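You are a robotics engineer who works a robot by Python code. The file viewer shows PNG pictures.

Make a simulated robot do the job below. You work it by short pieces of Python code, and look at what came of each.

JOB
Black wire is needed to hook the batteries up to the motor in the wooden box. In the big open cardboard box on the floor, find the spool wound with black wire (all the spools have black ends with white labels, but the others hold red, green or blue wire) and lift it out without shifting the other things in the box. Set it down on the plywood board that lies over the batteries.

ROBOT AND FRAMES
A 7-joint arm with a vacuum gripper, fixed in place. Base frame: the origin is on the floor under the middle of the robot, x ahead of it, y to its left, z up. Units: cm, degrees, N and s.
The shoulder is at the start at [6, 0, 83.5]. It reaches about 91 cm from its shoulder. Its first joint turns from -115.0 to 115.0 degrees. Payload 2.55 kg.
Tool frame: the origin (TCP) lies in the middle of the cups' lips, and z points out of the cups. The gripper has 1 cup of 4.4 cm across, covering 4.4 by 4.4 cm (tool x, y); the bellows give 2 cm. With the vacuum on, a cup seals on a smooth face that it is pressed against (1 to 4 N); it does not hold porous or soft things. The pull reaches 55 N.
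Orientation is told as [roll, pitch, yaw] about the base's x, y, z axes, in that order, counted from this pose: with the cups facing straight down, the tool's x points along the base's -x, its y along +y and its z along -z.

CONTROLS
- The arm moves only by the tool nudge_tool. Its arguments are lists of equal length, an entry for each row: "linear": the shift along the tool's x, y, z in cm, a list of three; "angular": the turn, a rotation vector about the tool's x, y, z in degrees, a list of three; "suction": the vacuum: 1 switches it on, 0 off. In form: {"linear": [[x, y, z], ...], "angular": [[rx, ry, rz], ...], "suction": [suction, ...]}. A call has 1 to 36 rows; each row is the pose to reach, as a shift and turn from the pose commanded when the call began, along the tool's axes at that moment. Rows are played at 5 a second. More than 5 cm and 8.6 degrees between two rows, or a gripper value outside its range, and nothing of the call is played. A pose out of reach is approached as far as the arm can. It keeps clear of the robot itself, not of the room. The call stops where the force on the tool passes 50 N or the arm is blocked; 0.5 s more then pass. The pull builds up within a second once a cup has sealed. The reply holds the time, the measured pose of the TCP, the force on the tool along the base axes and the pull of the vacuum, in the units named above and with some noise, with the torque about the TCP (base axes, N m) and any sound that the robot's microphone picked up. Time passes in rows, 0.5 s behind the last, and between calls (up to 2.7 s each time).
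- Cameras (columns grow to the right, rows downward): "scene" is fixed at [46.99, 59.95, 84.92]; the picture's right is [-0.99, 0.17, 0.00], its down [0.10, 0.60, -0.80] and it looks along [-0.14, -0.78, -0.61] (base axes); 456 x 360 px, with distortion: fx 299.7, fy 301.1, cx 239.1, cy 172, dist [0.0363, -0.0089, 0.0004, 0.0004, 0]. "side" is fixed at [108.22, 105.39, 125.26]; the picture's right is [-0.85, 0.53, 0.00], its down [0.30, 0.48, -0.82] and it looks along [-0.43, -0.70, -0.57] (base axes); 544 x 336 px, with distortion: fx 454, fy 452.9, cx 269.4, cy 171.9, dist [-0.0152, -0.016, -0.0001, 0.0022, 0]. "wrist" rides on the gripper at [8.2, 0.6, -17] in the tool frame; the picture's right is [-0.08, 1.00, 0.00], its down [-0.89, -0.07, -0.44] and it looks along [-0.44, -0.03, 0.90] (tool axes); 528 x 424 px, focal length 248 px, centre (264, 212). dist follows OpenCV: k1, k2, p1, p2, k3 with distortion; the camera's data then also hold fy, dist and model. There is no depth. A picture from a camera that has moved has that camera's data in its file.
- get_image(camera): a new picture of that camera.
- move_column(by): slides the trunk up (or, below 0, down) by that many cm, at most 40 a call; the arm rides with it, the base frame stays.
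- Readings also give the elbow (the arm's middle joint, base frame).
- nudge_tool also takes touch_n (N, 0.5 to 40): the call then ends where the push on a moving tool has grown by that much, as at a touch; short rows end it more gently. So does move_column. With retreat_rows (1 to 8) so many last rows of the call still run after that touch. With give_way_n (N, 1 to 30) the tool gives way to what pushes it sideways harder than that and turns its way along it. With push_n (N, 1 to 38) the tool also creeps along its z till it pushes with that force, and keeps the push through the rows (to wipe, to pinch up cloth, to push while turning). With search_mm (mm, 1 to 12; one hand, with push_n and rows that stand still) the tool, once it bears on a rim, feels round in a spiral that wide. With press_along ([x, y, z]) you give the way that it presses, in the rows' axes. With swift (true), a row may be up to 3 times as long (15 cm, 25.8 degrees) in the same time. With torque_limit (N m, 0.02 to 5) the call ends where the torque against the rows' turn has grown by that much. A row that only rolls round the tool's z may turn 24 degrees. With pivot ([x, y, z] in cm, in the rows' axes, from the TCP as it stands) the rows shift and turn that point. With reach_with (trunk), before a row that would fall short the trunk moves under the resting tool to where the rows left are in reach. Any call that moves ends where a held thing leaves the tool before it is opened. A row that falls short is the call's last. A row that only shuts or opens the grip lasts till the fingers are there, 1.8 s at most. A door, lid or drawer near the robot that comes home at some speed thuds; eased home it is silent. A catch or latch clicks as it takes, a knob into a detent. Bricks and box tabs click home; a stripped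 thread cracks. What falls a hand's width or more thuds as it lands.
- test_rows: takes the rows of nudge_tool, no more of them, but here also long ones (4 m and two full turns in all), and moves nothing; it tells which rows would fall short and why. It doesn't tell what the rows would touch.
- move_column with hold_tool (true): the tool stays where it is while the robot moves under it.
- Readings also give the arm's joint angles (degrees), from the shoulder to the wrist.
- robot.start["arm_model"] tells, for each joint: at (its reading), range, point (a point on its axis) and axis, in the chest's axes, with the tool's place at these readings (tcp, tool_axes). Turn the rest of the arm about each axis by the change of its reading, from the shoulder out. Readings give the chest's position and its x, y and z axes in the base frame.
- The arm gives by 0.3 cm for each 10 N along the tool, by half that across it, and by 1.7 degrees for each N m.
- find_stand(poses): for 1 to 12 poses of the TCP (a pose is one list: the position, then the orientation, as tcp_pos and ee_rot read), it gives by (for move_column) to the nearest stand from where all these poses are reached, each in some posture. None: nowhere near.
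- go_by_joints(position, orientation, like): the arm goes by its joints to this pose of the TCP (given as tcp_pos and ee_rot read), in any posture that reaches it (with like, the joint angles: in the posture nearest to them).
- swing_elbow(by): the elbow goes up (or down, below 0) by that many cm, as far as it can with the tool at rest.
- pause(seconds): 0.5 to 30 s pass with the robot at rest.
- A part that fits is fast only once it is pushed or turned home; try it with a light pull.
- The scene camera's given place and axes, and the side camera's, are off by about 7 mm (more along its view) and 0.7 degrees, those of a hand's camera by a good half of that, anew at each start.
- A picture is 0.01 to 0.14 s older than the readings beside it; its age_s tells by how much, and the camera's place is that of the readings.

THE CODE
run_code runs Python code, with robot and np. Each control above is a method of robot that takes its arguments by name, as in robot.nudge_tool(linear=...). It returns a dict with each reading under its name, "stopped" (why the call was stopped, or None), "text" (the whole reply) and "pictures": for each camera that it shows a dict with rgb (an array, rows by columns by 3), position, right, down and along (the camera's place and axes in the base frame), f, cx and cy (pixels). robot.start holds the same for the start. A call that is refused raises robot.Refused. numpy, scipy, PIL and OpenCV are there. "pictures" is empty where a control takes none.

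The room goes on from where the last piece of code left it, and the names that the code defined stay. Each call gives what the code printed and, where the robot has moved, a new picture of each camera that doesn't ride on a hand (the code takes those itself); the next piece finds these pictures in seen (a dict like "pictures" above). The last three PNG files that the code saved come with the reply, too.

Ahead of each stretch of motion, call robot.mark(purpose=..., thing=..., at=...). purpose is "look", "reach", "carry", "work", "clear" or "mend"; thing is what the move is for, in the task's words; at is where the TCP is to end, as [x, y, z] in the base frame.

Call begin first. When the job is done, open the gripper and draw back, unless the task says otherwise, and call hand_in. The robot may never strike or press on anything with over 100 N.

Request:
begin()

```text
The code runs in /workdir/runs/start0.
t: 0.0
tcp_pos: [48.11, -3.42, 61.45]
ee_rot: [-0.2, 0.0, 0.1]
force: [0.5, -0.1, -0.7]
ft_torque: [0.0, 0.03, -0.02]
pull: 0.0
joint angles: [4.8, 15.8, 24.1, 94.4, 0.0, 45.7, -4.8]
elbow: [22.99, -1.15, 108.35]
trunk travel left (down, up): [-38.7, 60.3]
chest position: [0.02, 0.1, 83.5]
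chest axes: [[1.0, 0.0002, -0.0008], [-0.0002, 1.0, -0.0009], [0.0008, 0.0009, 1.0]]
at 0 s; pictures: scene, side
```

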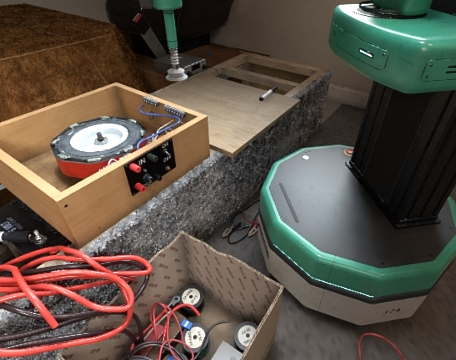

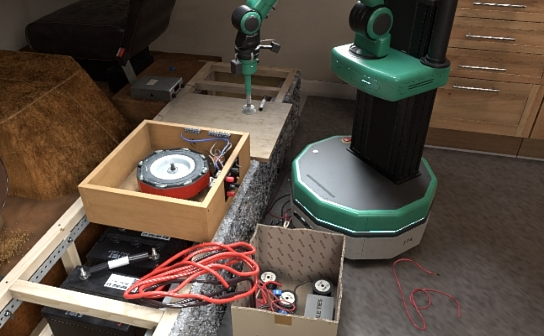

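```python
from PIL import Image
import cv2
print(robot.start.keys())
print(robot.start['arm_model'])
def save(p,name,s=2,crop=None):
    im=Image.fromarray(np.asarray(p['rgb']).astype(np.uint8))
    if crop: im=im.crop(crop)
    im=im.resize((int(im.width*s),int(im.height*s)),Image.LANCZOS); im.save(name)
P={}
for c in ['scene','side','wrist']:
    r=robot.get_image(camera=c); P[c]=r['pictures'][c]
    print(c,{k:v for k,v in P[c].items() if k!='rgb'})
    save(P[c],c+'.png',2.5)
```

```text
dict_keys(['stopped', 'text', 't', 'tcp_pos', 'ee_rot', 'force', 'ft_torque', 'pull', 'joint angles', 'elbow', 'trunk travel left (down, up)', 'chest position', 'chest axes', 'pictures', 'arm_model'])
{'at': [4.81, 15.85, 24.08, 94.4, 0.0, 45.67, -4.83], 'range': [[-112.0, 112.0], [-18.0, 155.0], [-26.0, 95.0], [2.0, 147.0], [-164.0, 164.0], [-115.0, 55.0], [-172.0, 172.0]], 'point': [[5.94, -0.07, -9.97], [5.93, -0.08, 0.03], [10.19, -0.45, 15.12], [22.94, -1.54, 24.87], [32.65, -2.35, 20.36], [47.99, -3.62, 5.34], [48.0, -3.62, -1.66]], 'axis': [[0.0008, 0.0009, -1.0], [0.0839, 0.9965, 0.001], [0.0839, 0.9965, 0.001], [0.0839, 0.9965, 0.001], [0.7134, -0.0594, -0.6982], [0.0839, 0.9965, 0.001], [0.0008, 0.001, -1.0]], 'slides': [False, False, False, False, False, False, False], 'tcp': [48.01, -3.6, -21.96], 'tool_axes': [[-1.0, -0.0002, -0.0008], [-0.0002, 1.0, 0.001], [0.0008, 0.001, -1.0]]}
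scene {'position': array([46.99, 59.95, 84.92]), 'right': array([-0.9851,  0.1717,  0.    ]), 'down': array([ 0.1041,  0.5971, -0.7954]), 'along': array([-0.1366, -0.7835, -0.6061]), 'f': 299.7, 'cx': 239.1, 'cy': 172.0, 'fy': 301.1, 'dist': array([ 0.0363, -0.0089,  0.0004,  0.0004,  0.    ]), 'model': 'radial', 'age_s': 0.031}
side {'position': array([108.22, 105.39, 125.26]), 'right': array([-0.851 ,  0.5252,  0.    ]), 'down': array([ 0.2991,  0.4845, -0.8221]), 'along': array([-0.4318, -0.6995, -0.5694]), 'f': 454.0, 'cx': 269.4, 'cy': 171.9, 'fy': 452.9, 'dist': array([-0.0152, -0.016 , -0.0001,  0.0022,  0.    ]), 'model': 'radial', 'age_s': 0.046}
wrist {'position': array([39.87, -2.79, 78.35]), 'right': array([ 0.0794,  0.9968, -0.0016]), 'down': array([ 0.8931, -0.0705,  0.4443]), 'along': array([ 0.4428, -0.0367, -0.8959]), 'f': 247.5, 'cx': 264.0, 'cy': 212.0, 'age_s': 0.046}
at 0 s; pictures: scene.png, side.png, wrist.png
```

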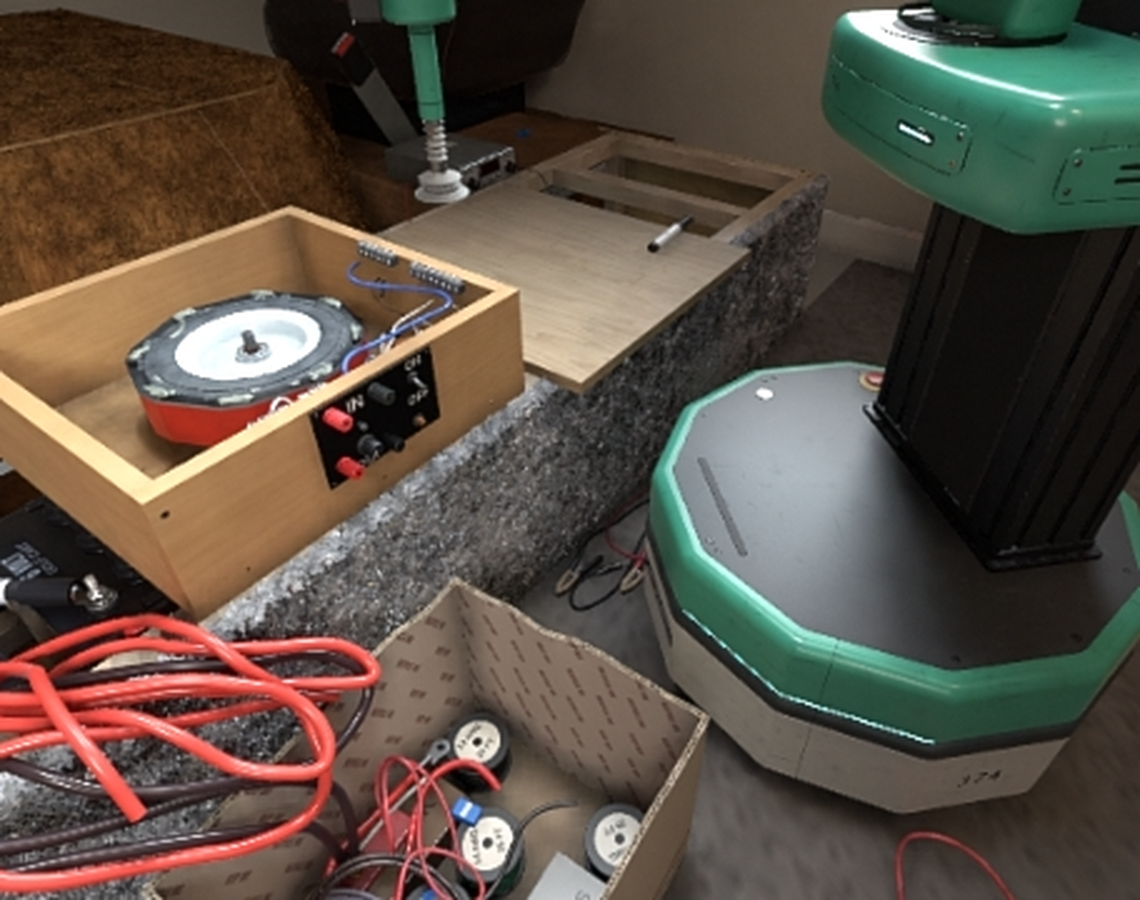

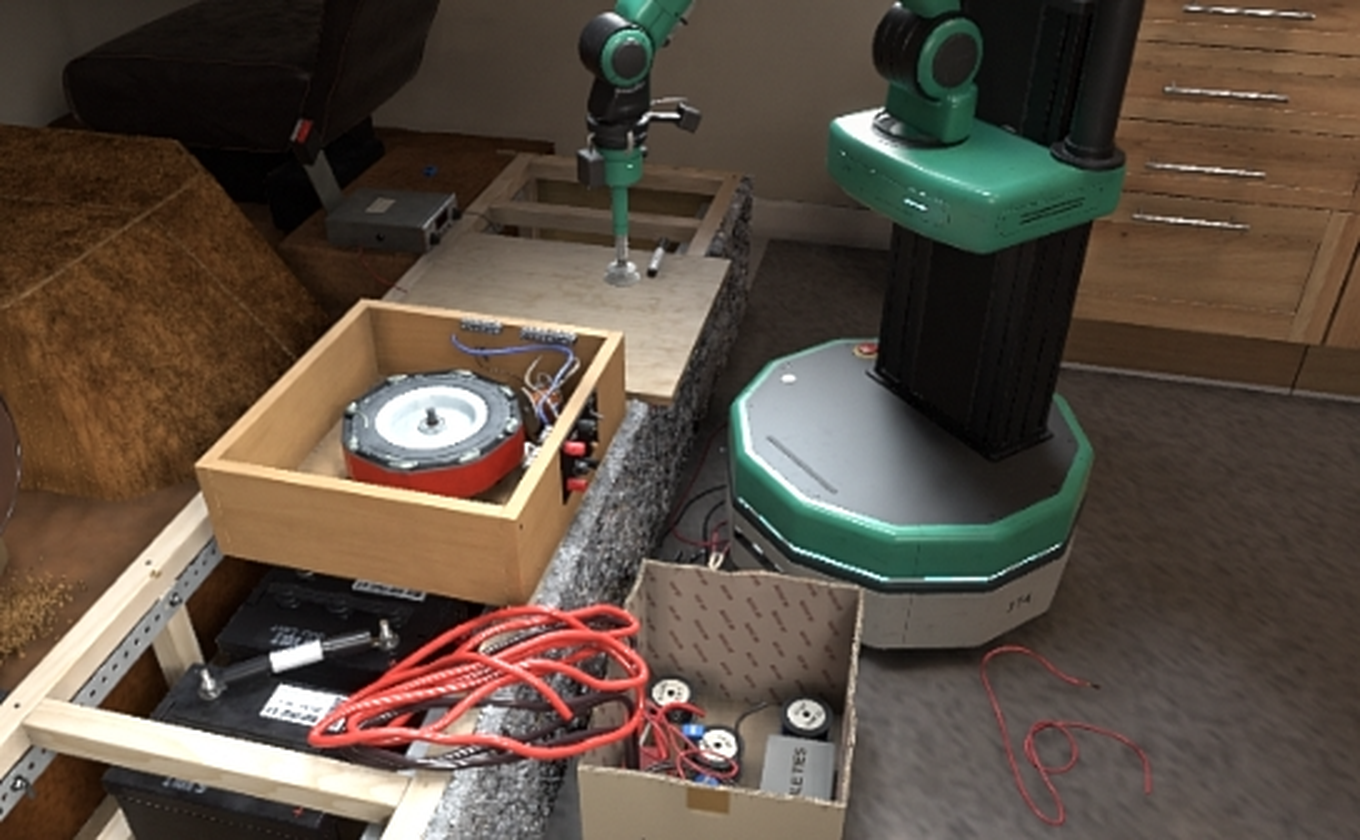

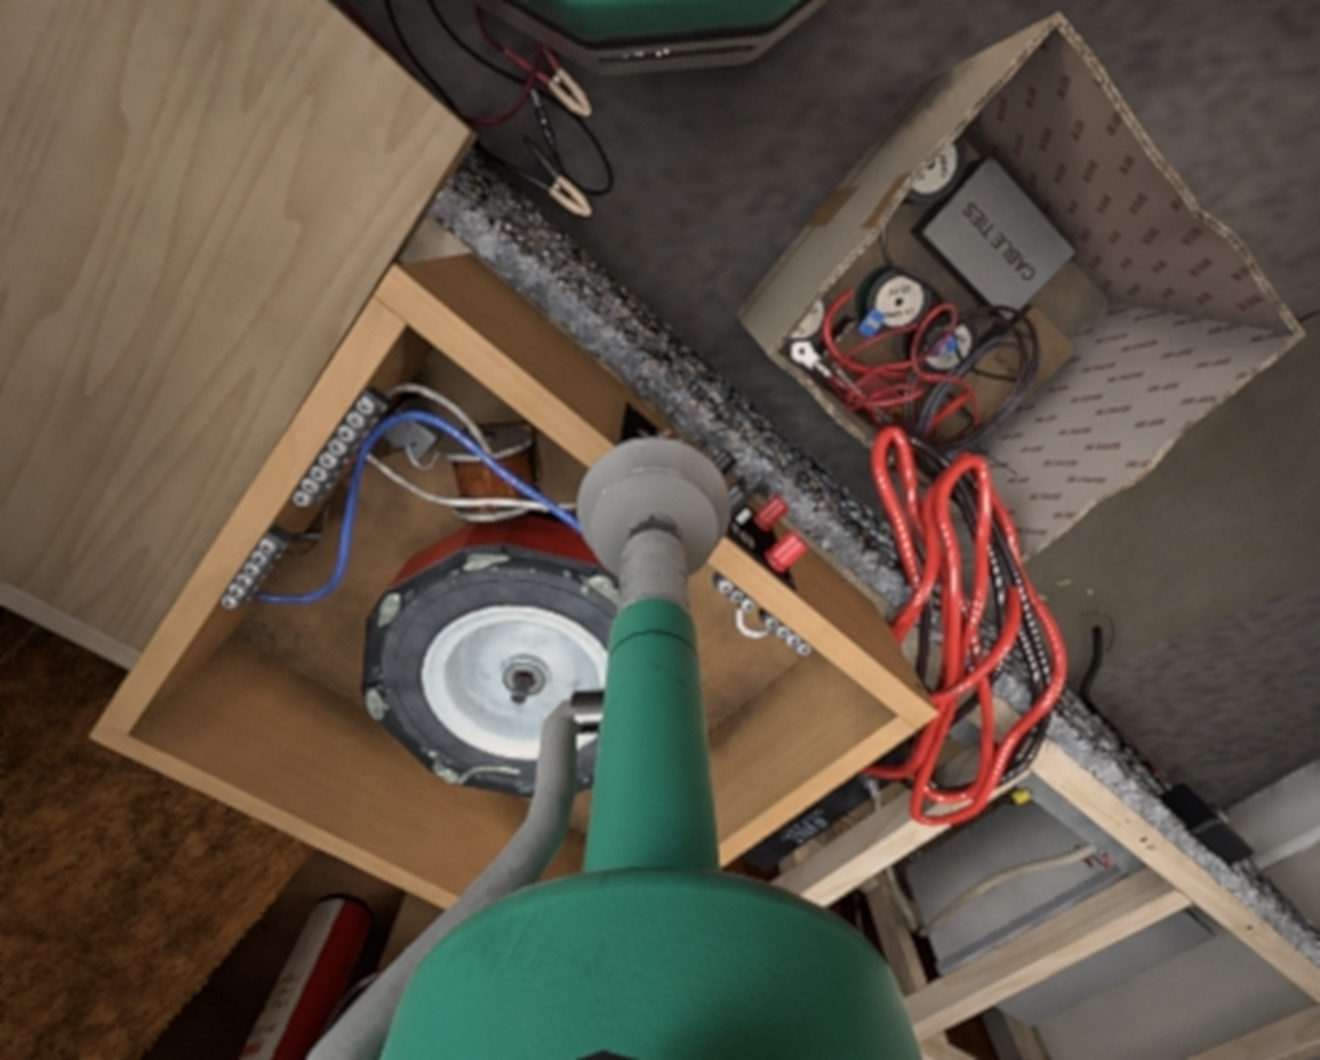

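```python
def avg(c,n=8):
    a=[]
    for i in range(n):
        p=robot.get_image(camera=c)['pictures'][c]; a.append(np.asarray(p['rgb']).astype(float))
    q=dict(p); q['rgb']=np.mean(a,0); return q
def save(p,name,s=2,crop=None,g=1.0):
    a=np.clip(np.asarray(p['rgb']).astype(float),0,255)
    a=255*(a/255)**g
    im=Image.fromarray(a.astype(np.uint8))
    if crop: im=im.crop(crop)
    im=im.resize((int(im.width*s),int(im.height*s)),Image.BICUBIC); im.save(name)
P={c:avg(c) for c in ['scene','side','wrist']}
save(P['scene'],'scene.png',8,(130,260,290,360),0.6)
save(P['side'],'side.png',10,(240,250,350,336),0.6)
save(P['wrist'],'wrist.png',8,(300,40,450,190),0.6)
print(robot.get_image(camera='side')['text'])
```

```text
taken
at 0 s; pictures: scene.png, side.png, wrist.png
```

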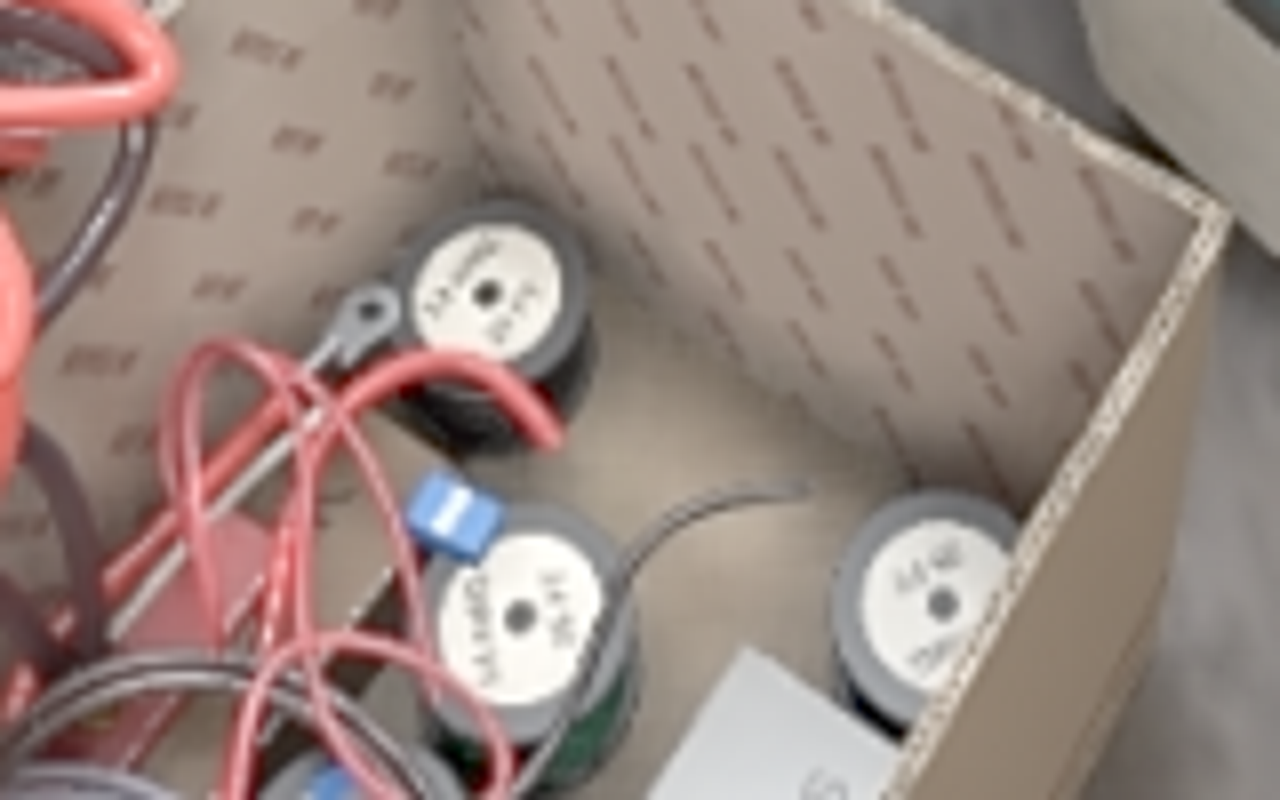

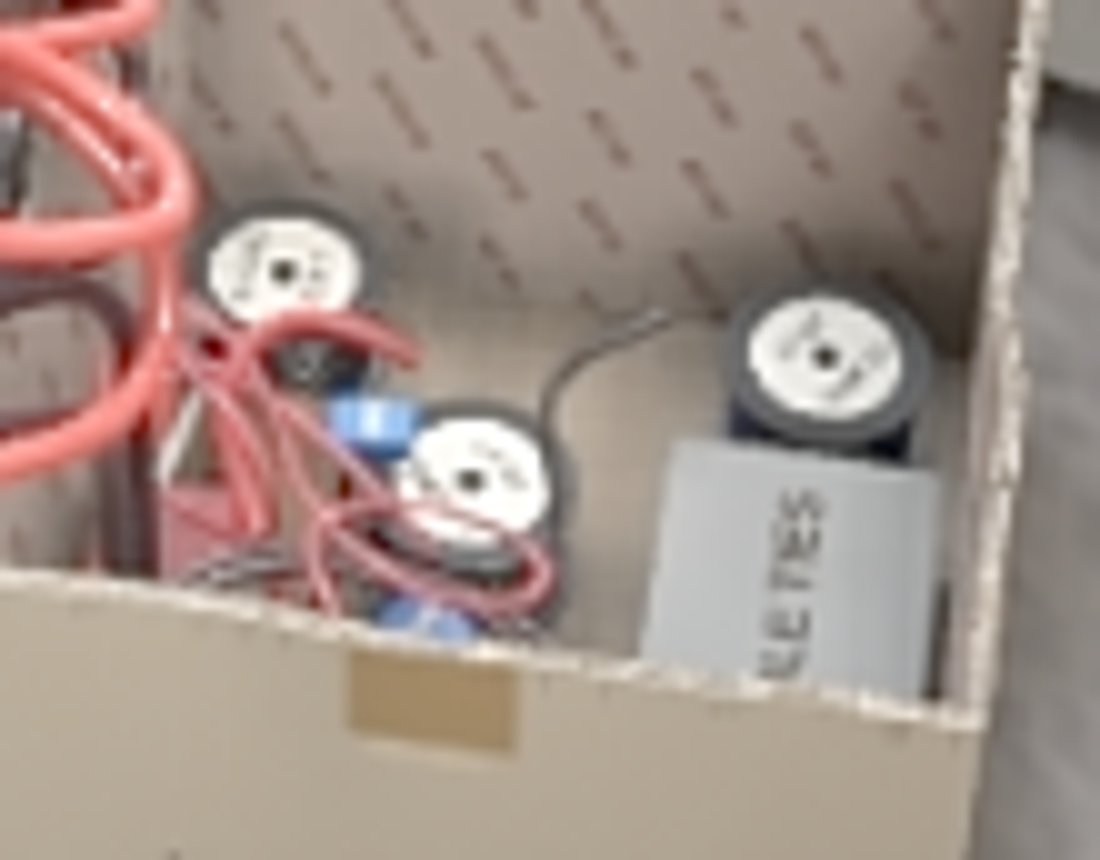

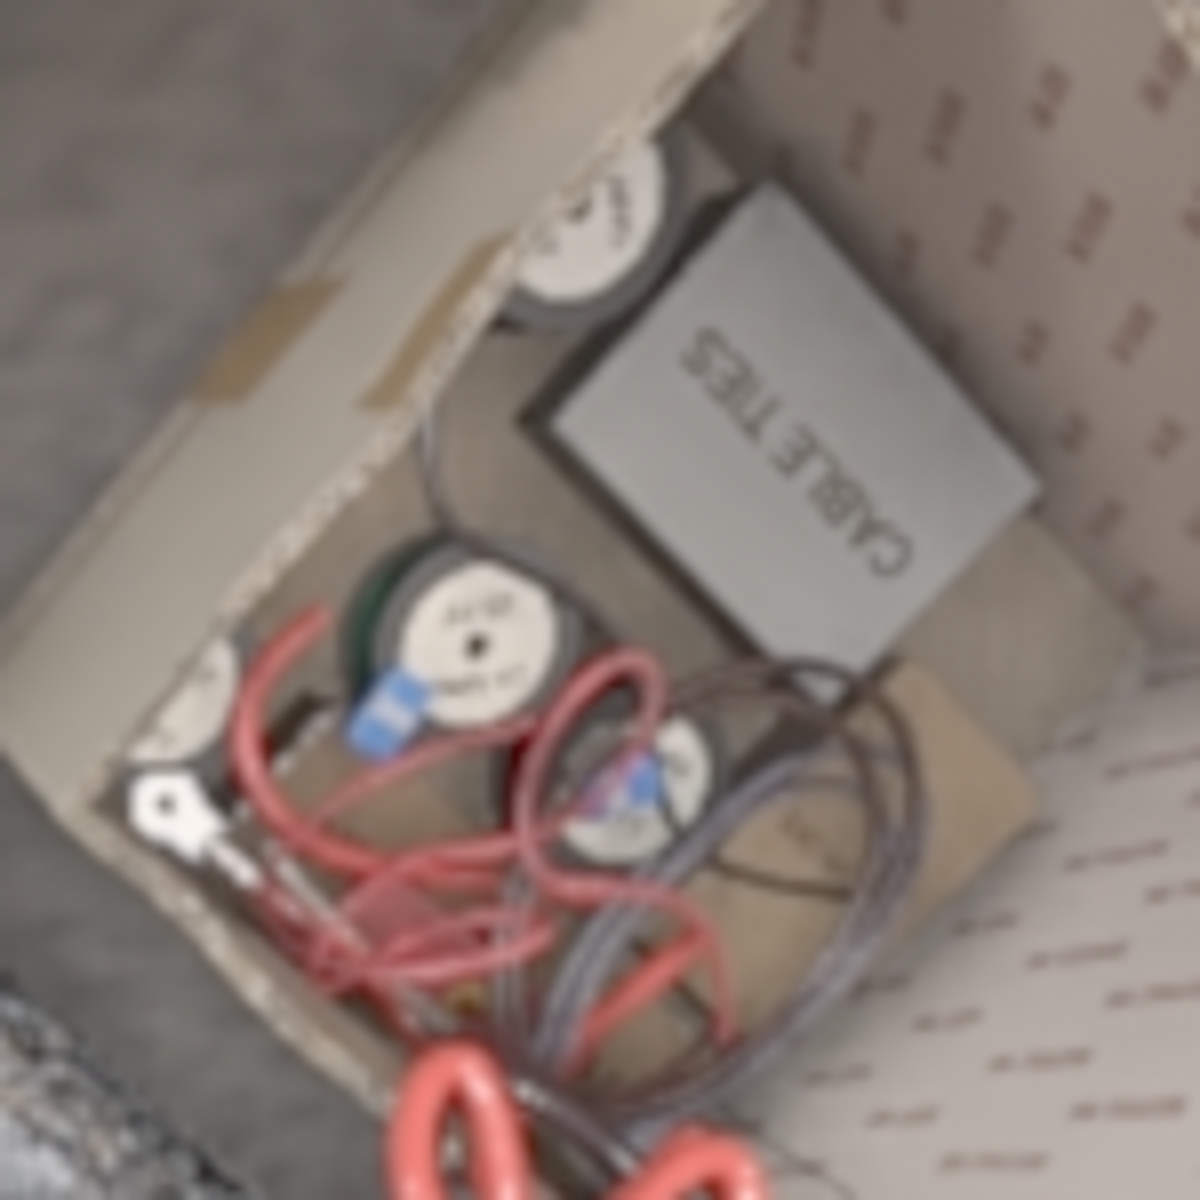

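```python
def ray(p,u,v):
    K=np.array([[p['f'],0,p['cx']],[0,p.get('fy',p['f']),p['cy']],[0,0,1.]])
    d=np.array(p.get('dist',np.zeros(5)),float)
    x,y=cv2.undistortPoints(np.array([[[u,v]]],float),K,d)[0,0]
    r=x*np.array(p['right'])+y*np.array(p['down'])+np.array(p['along'])
    return np.array(p['position'],float),r/np.linalg.norm(r)
def proj(p,X):
    X=np.atleast_2d(X)-np.array(p['position'])
    C=np.stack([X@np.array(p['right']),X@np.array(p['down']),X@np.array(p['along'])],1)
    K=np.array([[p['f'],0,p['cx']],[0,p.get('fy',p['f']),p['cy']],[0,0,1.]])
    return cv2.projectPoints(C,np.zeros(3),np.zeros(3),K,np.array(p.get('dist',np.zeros(5)),float))[0][:,0]
def tri(obs):
    A=np.zeros((3,3));b=np.zeros(3);R=[]
    for p,u,v in obs:
        o,d=ray(p,u,v);M=np.eye(3)-np.outer(d,d);A+=M;b+=M@o;R.append((o,M))
    X=np.linalg.solve(A,b)
    return X.round(2),[round(float(np.linalg.norm(M@(X-o))),2) for o,M in R]
def onz(p,u,v,z):
    o,d=ray(p,u,v);return (o+d*(z-o[2])/d[2]).round(2)
S,D,W=P['scene'],P['side'],P['wrist']
def s8(x,y):return (S,130+x/8-.5,260+y/8-.5)
def d10(x,y):return (D,240+x/10-.5,250+y/10-.5)
def w8(x,y):return (W,300+x/8-.5,40+y/8-.5)
def f(p,x,y):return (p,x/2.5-.5,y/2.5-.5)
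print('A',tri([s8(487,292),d10(284,271)]))
print('B',tri([s8(520,618),d10(471,480),w8(477,645)]),tri([s8(520,618),d10(471,480)]))
print('C',tri([s8(941,604),d10(826,356),w8(577,208)]),tri([s8(941,604),d10(826,356)]))
print('lug',tri([s8(370,312),w8(166,803)]))
print('redtip',tri([s8(553,445),d10(415,362),w8(322,610)]))
print('bluecon',tri([s8(455,515),d10(375,422),w8(390,712)]))
print('box c1',tri([f(S,456,579),f(D,644,560),f(W,778,357)]))
print('box c2',tri([f(S,707,716),f(D,863,590),f(W,1058,15)]))
print('box c3',tri([f(D,845,805),f(W,1302,330)]))
print('box c4',tri([f(D,580,767),f(S,146,886)]))
print('board corner',tri([f(S,581,384),f(D,672,398),f(W,474,132)]))
print('board corner2',tri([f(S,750,251),f(D,730,260)]))
print('wood box c',tri([f(S,519,290),f(D,624,332),f(W,394,264)]))
print('wood box c',tri([f(S,291,206),f(D,362,299),f(W,91,737)]))
print('wood box c',tri([f(S,143,503),f(D,517,519),f(W,937,716)]))
print('pen',tri([f(S,652,248),f(D,651,274)]),tri([f(S,690,220),f(D,665,243)]))
print('tcp',proj(S,robot.start['tcp_pos'])*2.5,proj(D,robot.start['tcp_pos'])*2.5,proj(W,robot.start['tcp_pos'])*2.5)
save(S,'scene.png',14,(170,278,265,360),0.45)
save(D,'side.png',14,(252,262,340,315),0.45)
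```

```text
A (array([52.29, 13.15,  7.12]), [0.5, 0.5])
B (array([50.8 , 22.9 ,  4.97]), [1.24, 0.24, 1.12]) (array([51.7 , 23.84,  6.76]), [0.5, 0.5])
C (array([37.62, 24.82,  5.08]), [1.17, 0.32, 0.99]) (array([38.72, 25.79,  6.88]), [0.54, 0.54])
lug (array([55.33, 12.03,  5.78]), [1.24, 1.24])
redtip (array([49.38, 17.46,  4.69]), [1.3, 0.22, 1.26])
bluecon (array([52.65, 19.78,  5.87]), [1.25, 0.26, 1.1])
box c1 (array([51.61,  5.94, 25.42]), [1.02, 0.24, 1.05])
box c2 (array([30.19, 24.94, 24.78]), [1.07, 0.46, 0.94])
box c3 (array([52.42, 50.09, 23.98]), [0.38, 0.38])
box c4 (array([74.9 , 31.06, 25.26]), [0.56, 0.56])
board corner (array([ 35.25, -13.61,  34.94]), [1.1, 0.39, 1.16])
board corner2 (array([  5.79, -42.25,  37.24]), [0.04, 0.04])
wood box c (array([ 41.71, -15.66,  46.76]), [1.09, 0.21, 1.19])
wood box c (array([ 69.81, -45.35,  46.36]), [1.35, 0.35, 1.05])
wood box c (array([72.22, 13.7 , 46.34]), [0.96, 0.18, 0.82])
pen (array([ 20.83, -43.8 ,  38.05]), [0.13, 0.13]) (array([ 12.46, -52.96,  38.12]), [0.23, 0.23])
tcp [[456.31643028 204.05827929]] [[624.42022702 280.604078  ]] [[661.75345088 526.54286135]]
at 0 s; pictures: scene.png, side.png
```

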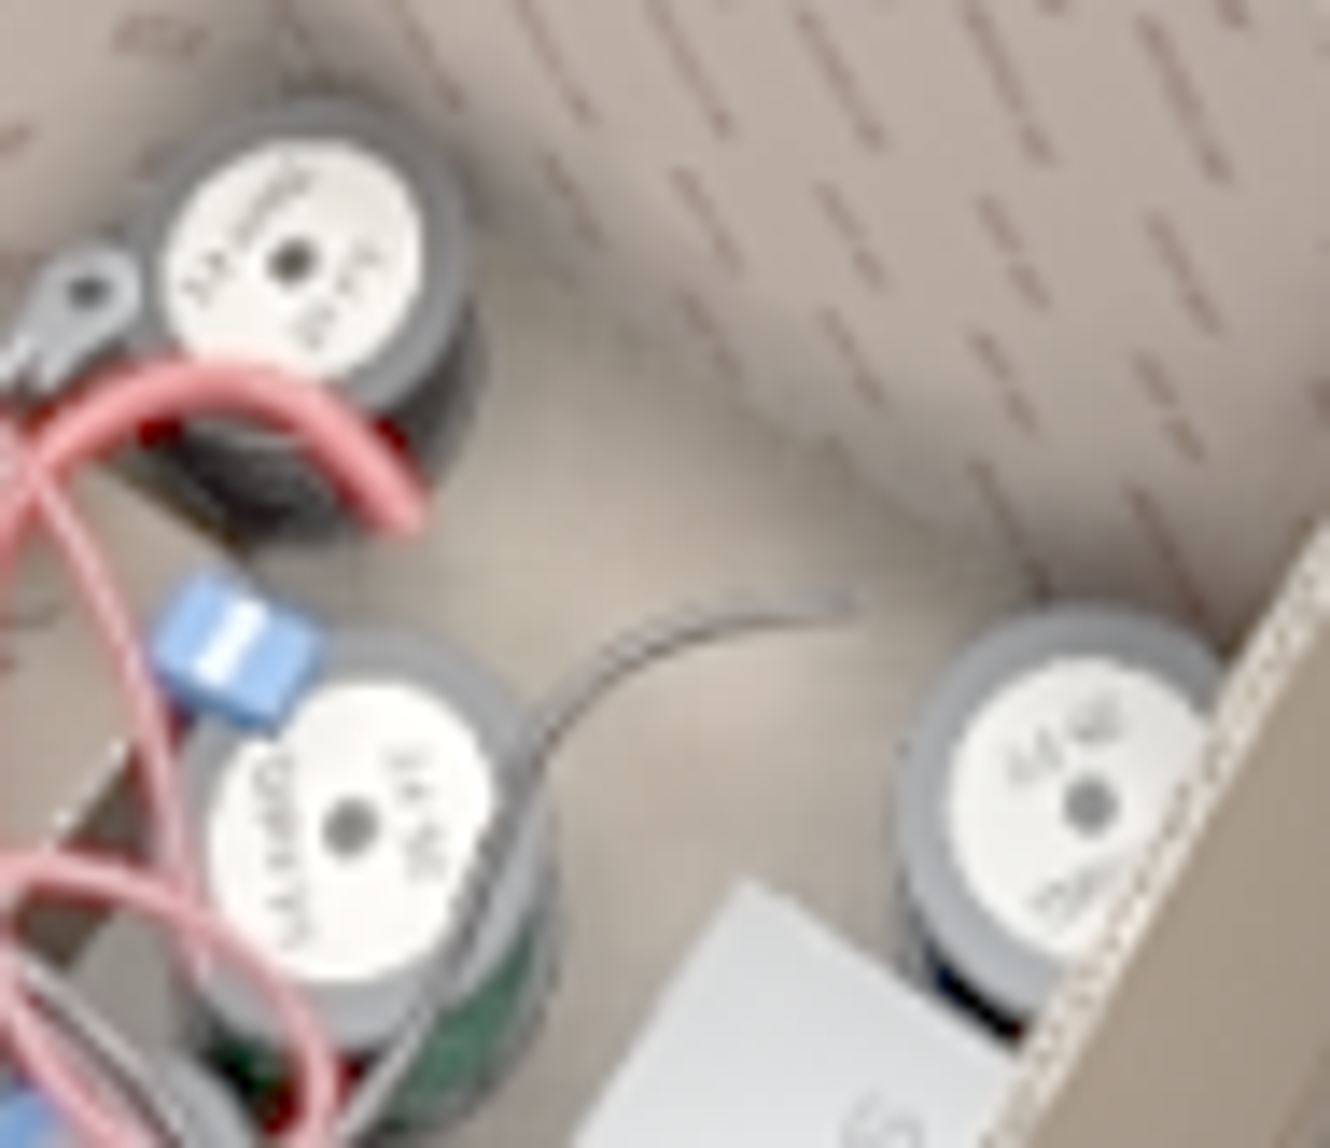

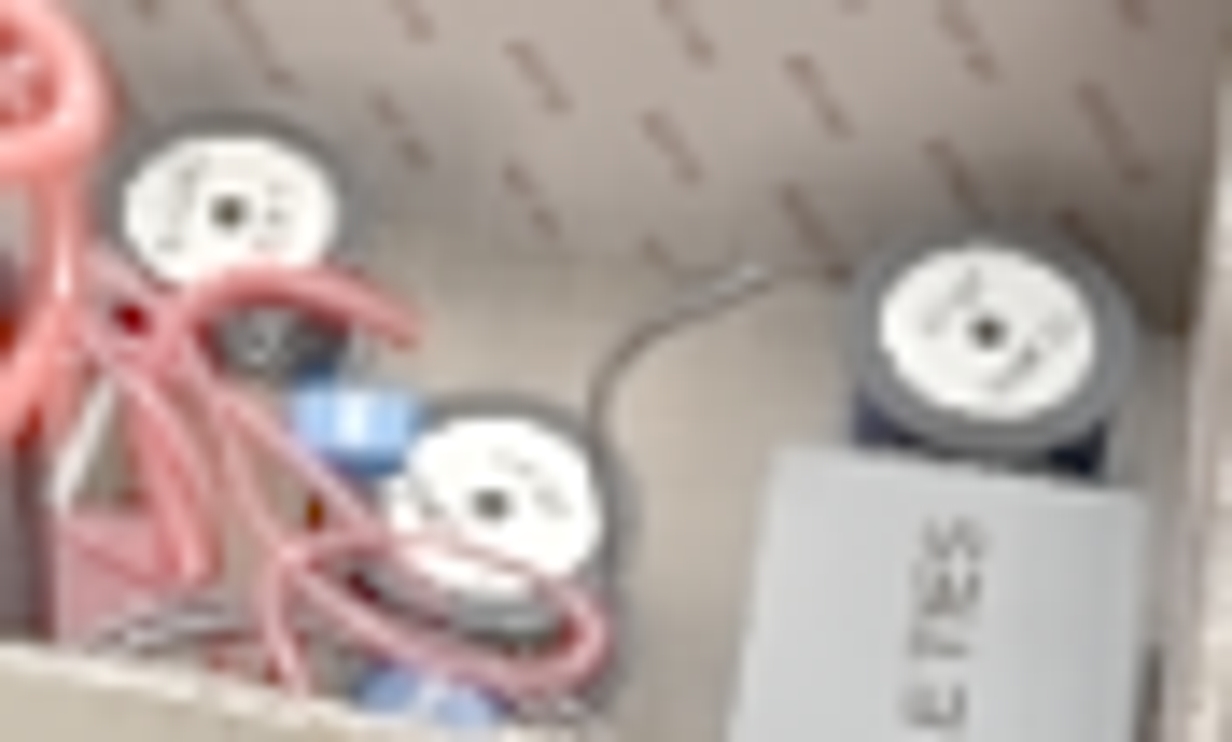

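```python
save(D,'side.png',9,(210,0,310,125),0.6)
save(S,'scene.png',10,(130,0,230,100),0.6)
save(W,'wrist.png',4,(120,150,400,424),0.7)
```

```text
at 0 s; pictures: side.png, scene.png, wrist.png
```

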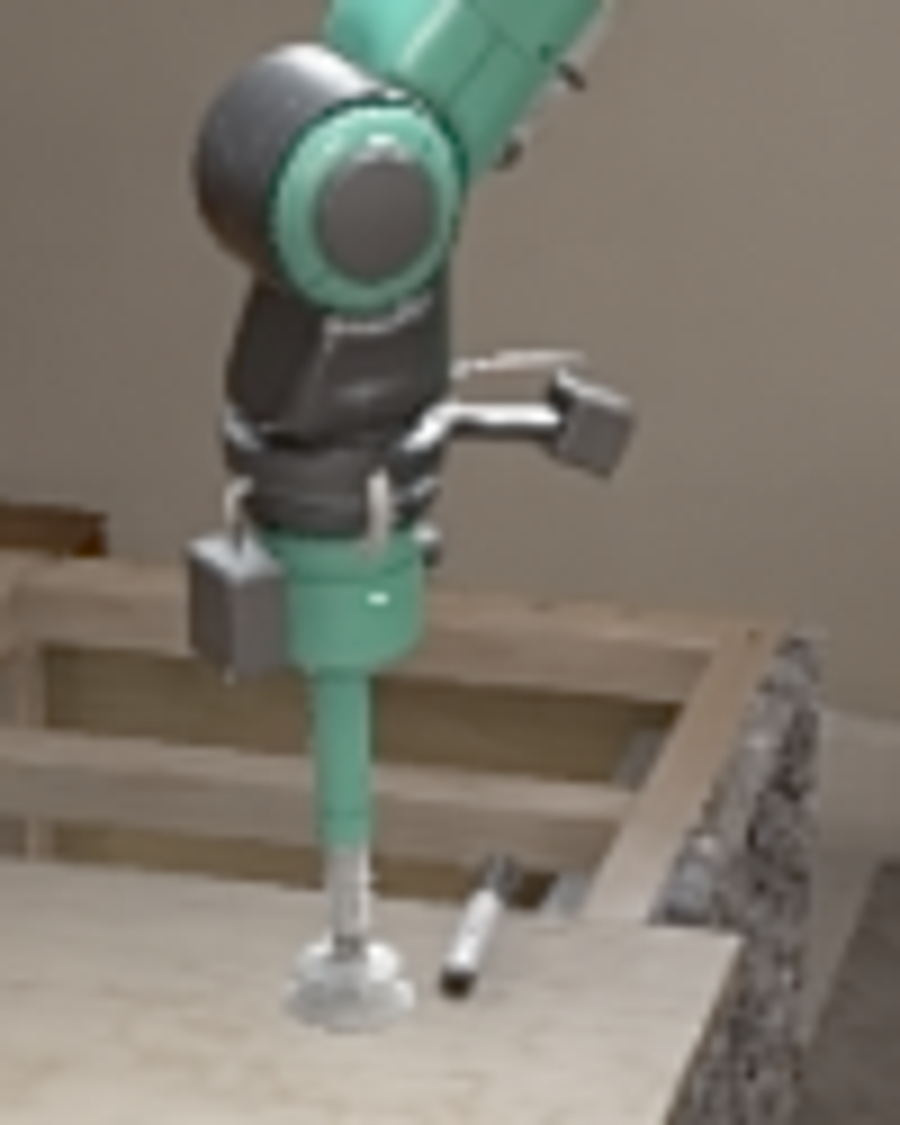

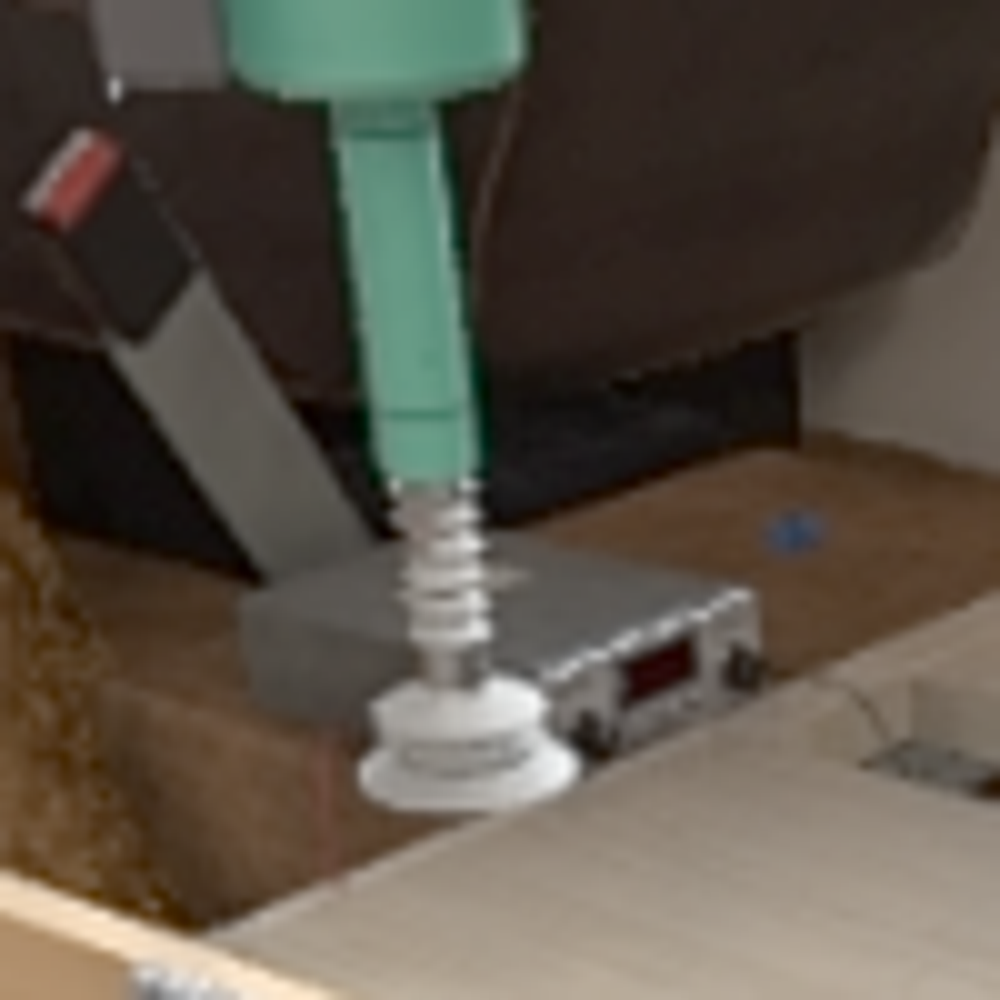

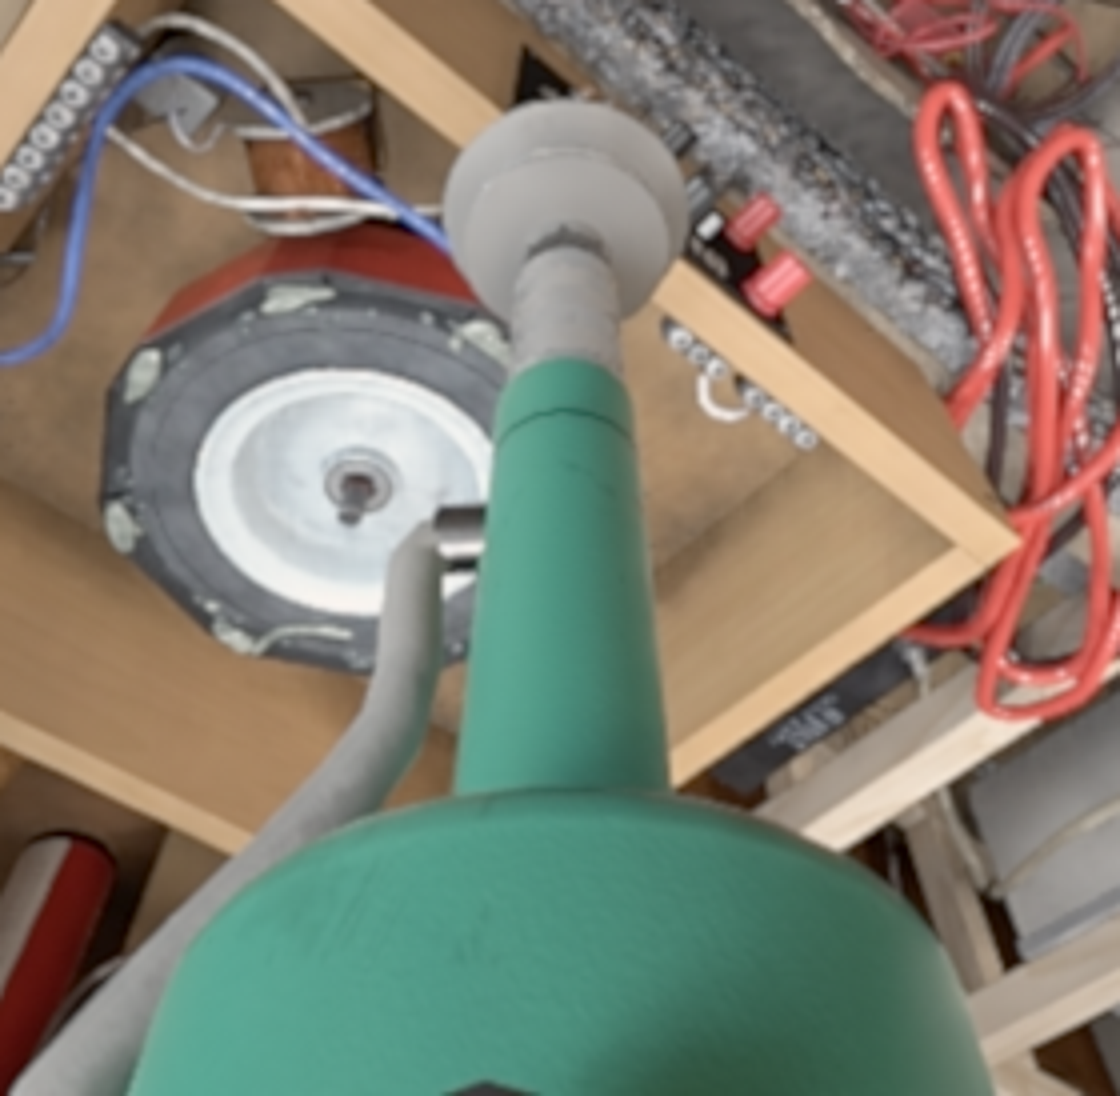

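```python
from scipy.spatial.transform import Rotation as Rot, Slerp
from scipy.optimize import least_squares
R0=np.diag([-1.,1,-1])
def Rm(e): return Rot.from_euler('xyz',e,degrees=True).as_matrix()@R0
def eul(R): return Rot.from_matrix(R@R0.T).as_euler('xyz',degrees=True)
S['n']='scene';D['n']='side';W['n']='wrist'
def corr(p,x):
    A=np.stack([p['right'],p['down'],p['along']],1).astype(float)
    q=dict(p);q['position']=np.array(p['position'])+A@x[:3]
    B=A@Rot.from_rotvec(np.radians(x[3:6])).as_matrix()
    q['right'],q['down'],q['along']=B.T
    return q
IDX={'scene':0,'side':1,'wrist':2}
pts={'A':[s8(487,292),d10(284,271)],
'B':[s8(520,618),d10(471,480),w8(477,645)],
'C':[s8(941,604),d10(826,356),w8(577,208)],
'lug':[s8(370,312),w8(166,803)],
'redtip':[s8(553,445),d10(415,362),w8(322,610)],
'c1':[f(S,456,579),f(D,644,560),f(W,778,357)],
'c2':[f(S,707,716),f(D,863,590),f(W,1058,15)],
'c3':[f(D,845,805),f(W,1302,330)],
'c4':[f(D,580,767),f(S,146,886)],
'bd1':[f(S,581,384),f(D,672,398),f(W,474,132)],
'bd2':[f(S,750,251),f(D,730,260)],
'wb1':[f(S,519,290),f(D,624,332),f(W,394,264)],
'wb2':[f(S,291,206),f(D,362,299),f(W,91,737)],
'wb3':[f(S,143,503),f(D,517,519),f(W,937,716)],
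'pen1':[f(S,652,248),f(D,651,274)],
'post1':[f(S,345,424),f(D,583,449),f(W,797,545)],
'loop':[f(S,376,670),f(D,635,625),f(W,890,434)]}
t0=np.array(robot.start['tcp_pos'])
known=[(t0,(S,130+47.0-.5,77.2-.5)),(t0,(D,210+352/9-.5,1000/9-.5)),(t0,(W,120+566/4-.5,150+212/4-.5))]
def BA():
    names=list(pts)
    x0=np.concatenate([np.zeros(18)]+[tri(pts[n])[0] for n in names])
    def res(x):
        r=list(x[:18]/np.array([.5,.5,.8,.5,.5,.5]*2+[.3,.3,.4,.3,.3,.3]))
        for i,n in enumerate(names):
            for p,u,v in pts[n]:
                k=IDX[p['n']]*6
                r+=list((proj(corr(p,x[k:k+6]),x[18+3*i:21+3*i])[0]-[u,v])/0.6)
        for X,(p,u,v) in known:
            k=IDX[p['n']]*6
            r+=list((proj(corr(p,x[k:k+6]),X)[0]-[u,v])/(1.5 if p['n']=='wrist' else 0.6))
        return np.array(r)
    s=least_squares(res,x0,loss='soft_l1',f_scale=2)
    print('cam',s.x[:18].reshape(3,6).round(2),'rms',np.sqrt(np.mean(s.fun[18:]**2)))
    out={n:s.x[18+3*i:21+3*i] for i,n in enumerate(names)}
    for n in names: print(n,out[n].round(2))
    return s.x[:18].reshape(3,6),out
CX,X=BA()
print(robot.find_stand(poses=[[51.5,12.5,5,0,0,-90],[51.5,13,50,0,0,-90],[33,-36,41,0,0,-90],[38,-10,56,0,0,-90]]))
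```

```text
cam [[ 0.63  0.52 -0.05 -0.33  0.55 -0.11]
 [-0.17  0.01  0.05 -0.16  0.17  0.1 ]
 [ 0.23  0.43  0.64 -0.2   0.12 -0.12]] rms 0.4013760246012907
A [51.2  12.46  4.59]
B [50.65 23.39  4.25]
C [37.43 25.34  4.25]
lug [55.2  12.53  4.63]
redtip [49.2  17.94  3.95]
c1 [51.42  6.34 24.82]
c2 [29.99 25.45 24.14]
c3 [52.84 50.4  23.87]
c4 [74.42 30.79 23.63]
bd1 [ 34.88 -13.52  33.91]
bd2 [  1.9  -46.98  33.62]
wb1 [ 41.4  -15.47  45.94]
wb2 [ 69.39 -44.52  45.99]
wb3 [72.04 13.84 45.85]
pen1 [ 18.03 -47.7   34.94]
post1 [58.8   4.32 44.44]
loop [58.79 16.25 25.08]
{'stopped': None, 'text': 'by: None', 'by': None, 'pictures': {}}
at 0 s; pictures: scene, side
```

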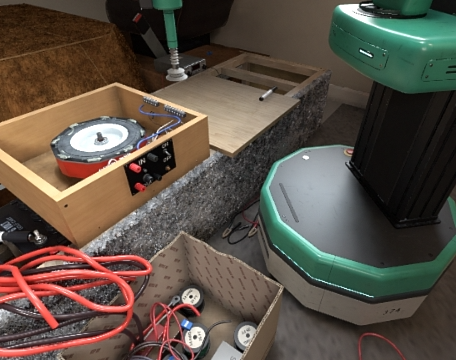

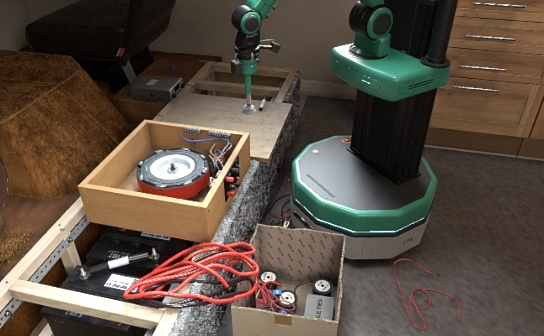

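```python
for ps in ([[51.2,12.5,3.5,0,0,-90]],[[51.2,12.5,3.5,0,0,-90],[51.2,13,32,0,0,-90]],[[51.2,12.5,3.5,0,0,-90],[51.2,13,45,0,0,-90]],[[51.5,13,50,0,0,-90]],[[33,-36,38,0,0,-90]],[[38,-10,56,0,0,-90]],[[33,-36,38,0,0,-150]],[[51.2,13,32,0,0,-90]]):
    print(ps,robot.find_stand(poses=ps)['by'])
cur_p=t0.copy(); cur_R=Rm([0,0,0])
def rows(poses,suction):
    L=[(cur_R.T@(np.array(p)-cur_p)).tolist() for p,R in poses]
    A=[np.degrees(Rot.from_matrix(cur_R.T@R).as_rotvec()).tolist() for p,R in poses]
    s=[suction]*len(L) if np.isscalar(suction) else list(suction)
    return dict(linear=L,angular=A,suction=s)
for z in (50,40,32,20,15,10,4):
    print(z,robot.test_rows(**rows([([51.2,14,50],Rm([0,0,-90])),([51.2,14,z],Rm([0,0,-90]))],0))['text'])
for a,b in (('c1','c2'),('c1','c4')):
    d=(X[b]-X[a])[:2];d/=np.linalg.norm(d);print(d,np.degrees(np.arctan2(d[1],d[0])),d[0]*(X['A']-X[a])[1]-d[1]*(X['A']-X[a])[0])
```

```text
[[51.2, 12.5, 3.5, 0, 0, -90]] -30.0
[[51.2, 12.5, 3.5, 0, 0, -90], [51.2, 13, 32, 0, 0, -90]] -30.0
[[51.2, 12.5, 3.5, 0, 0, -90], [51.2, 13, 45, 0, 0, -90]] -20.0
[[51.5, 13, 50, 0, 0, -90]] 0.0
[[33, -36, 38, 0, 0, -90]] 0.0
[[38, -10, 56, 0, 0, -90]] 0.0
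[[33, -36, 38, 0, 0, -150]] 0.0
[[51.2, 13, 32, 0, 0, -90]] -10.0
50 every row is in reach
40 every row is in reach
32 every row is in reach
20 every row is in reach
15 every row is in reach
10 would fall short: row 2 (row 2: the arm would meet the robot's body; short by 5.0 cm and 0.0 degrees; the last pose is in reach with the trunk moved by -15.0 cm; with reach_with the robot looks for a place from which the rows are in reach)
4 would fall short: row 2 (row 2: the arm would meet the robot's body; short by 11.2 cm and 0.0 degrees; the last pose is in reach with the trunk moved by -20.0 cm; with reach_with the robot looks for a place from which the rows are in reach)
[-0.74641938  0.66547585] 138.28115836310045 -4.421726365242662
[0.6850662  0.72848081] 46.75918603563235 4.357304787241542
at 0 s; pictures: scene, side
```

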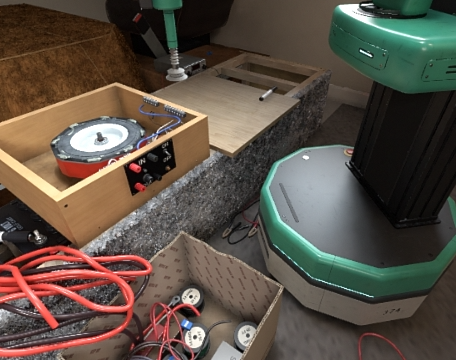

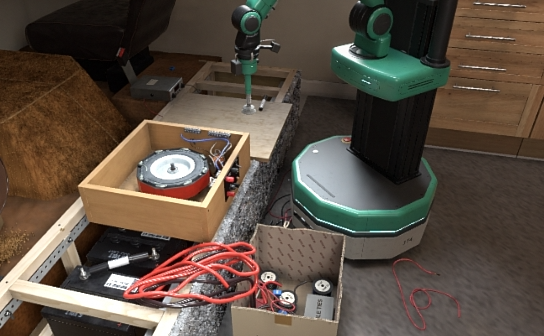

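```python
def go(poses,suction,**kw):
    global cur_p,cur_R,last
    last=robot.nudge_tool(**rows(poses,suction),**kw)
    print(last['text'])
    if last['stopped'] is None:
        cur_p=np.array(poses[-1][0],float);cur_R=poses[-1][1]
    else:
        cur_p=np.array(last['tcp_pos'],float);cur_R=Rm(last['ee_rot'])
    return last
def line(p1,R1,n,ease=True):
    sl=Slerp([0,1],Rot.from_matrix([cur_R,R1]));o=[]
    for i in range(1,n+1):
        t=i/n
        if ease:t=t*t*(3-2*t)
        o.append((cur_p+(np.array(p1)-cur_p)*t,sl(t).as_matrix()))
    return o
robot.mark(purpose='reach',thing='spool wound with black wire',at=[51.1,14.5,30])
go(line([51.1,14.5,55],Rm([0,0,-88]),16),0)
W1=avg('wrist',4);W1['n']='wrist';S1=avg('scene',4);D1=avg('side',4);S1['n']='scene';D1['n']='side';r1=last
save(W1,'wrist1.png',2.5,None,0.7)
if last['stopped'] is None:
    last=robot.move_column(by=-25);print(last['text']);cur_p=cur_p+[0,0,-25]
    W2=avg('wrist');W2['n']='wrist';S2=avg('scene');D2=avg('side');S2['n']='scene';D2['n']='side';r2=last
    save(W2,'wrist2.png',2.5,None,0.7)
```

```text
t: 4.3
tcp_pos: [50.99, 14.44, 55.13]
ee_rot: [0.0, 0.0, -88.1]
force: [-0.4, -0.8, -0.5]
ft_torque: [0.01, 0.0, -0.02]
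pull: 0.1
joint angles: [-17.6, 30.7, 24.1, 82.1, 0.1, 43.1, 105.6]
elbow: [27.81, 6.95, 103.12]
joints allow a turn about the tool's z of: [60.0, -270.0]
trunk travel left (down, up): [-38.7, 60.3]
chest position: [0.07, 0.14, 83.52]
chest axes: [[1.0, 0.0, -0.0011], [0.0, 1.0, -0.0016], [0.0011, 0.0016, 1.0]]
t: 8.1
tcp_pos: [51.01, 14.3, 30.15]
ee_rot: [-0.1, 0.0, -88.1]
force: [0.2, -0.8, 0.5]
ft_torque: [-0.01, 0.01, 0.0]
pull: 0.0
joint angles: [-17.6, 30.5, 24.9, 81.5, 0.1, 43.1, 105.6]
elbow: [28.05, 6.84, 77.98]
trunk travel left (down, up): [-13.7, 85.3]
chest position: [-0.02, 0.11, 58.73]
chest axes: [[1.0, 0.0, -0.0011], [0.0, 1.0, -0.0016], [0.0011, 0.0016, 1.0]]
at 8 s; pictures: scene, side, wrist1.png, wrist2.png
```

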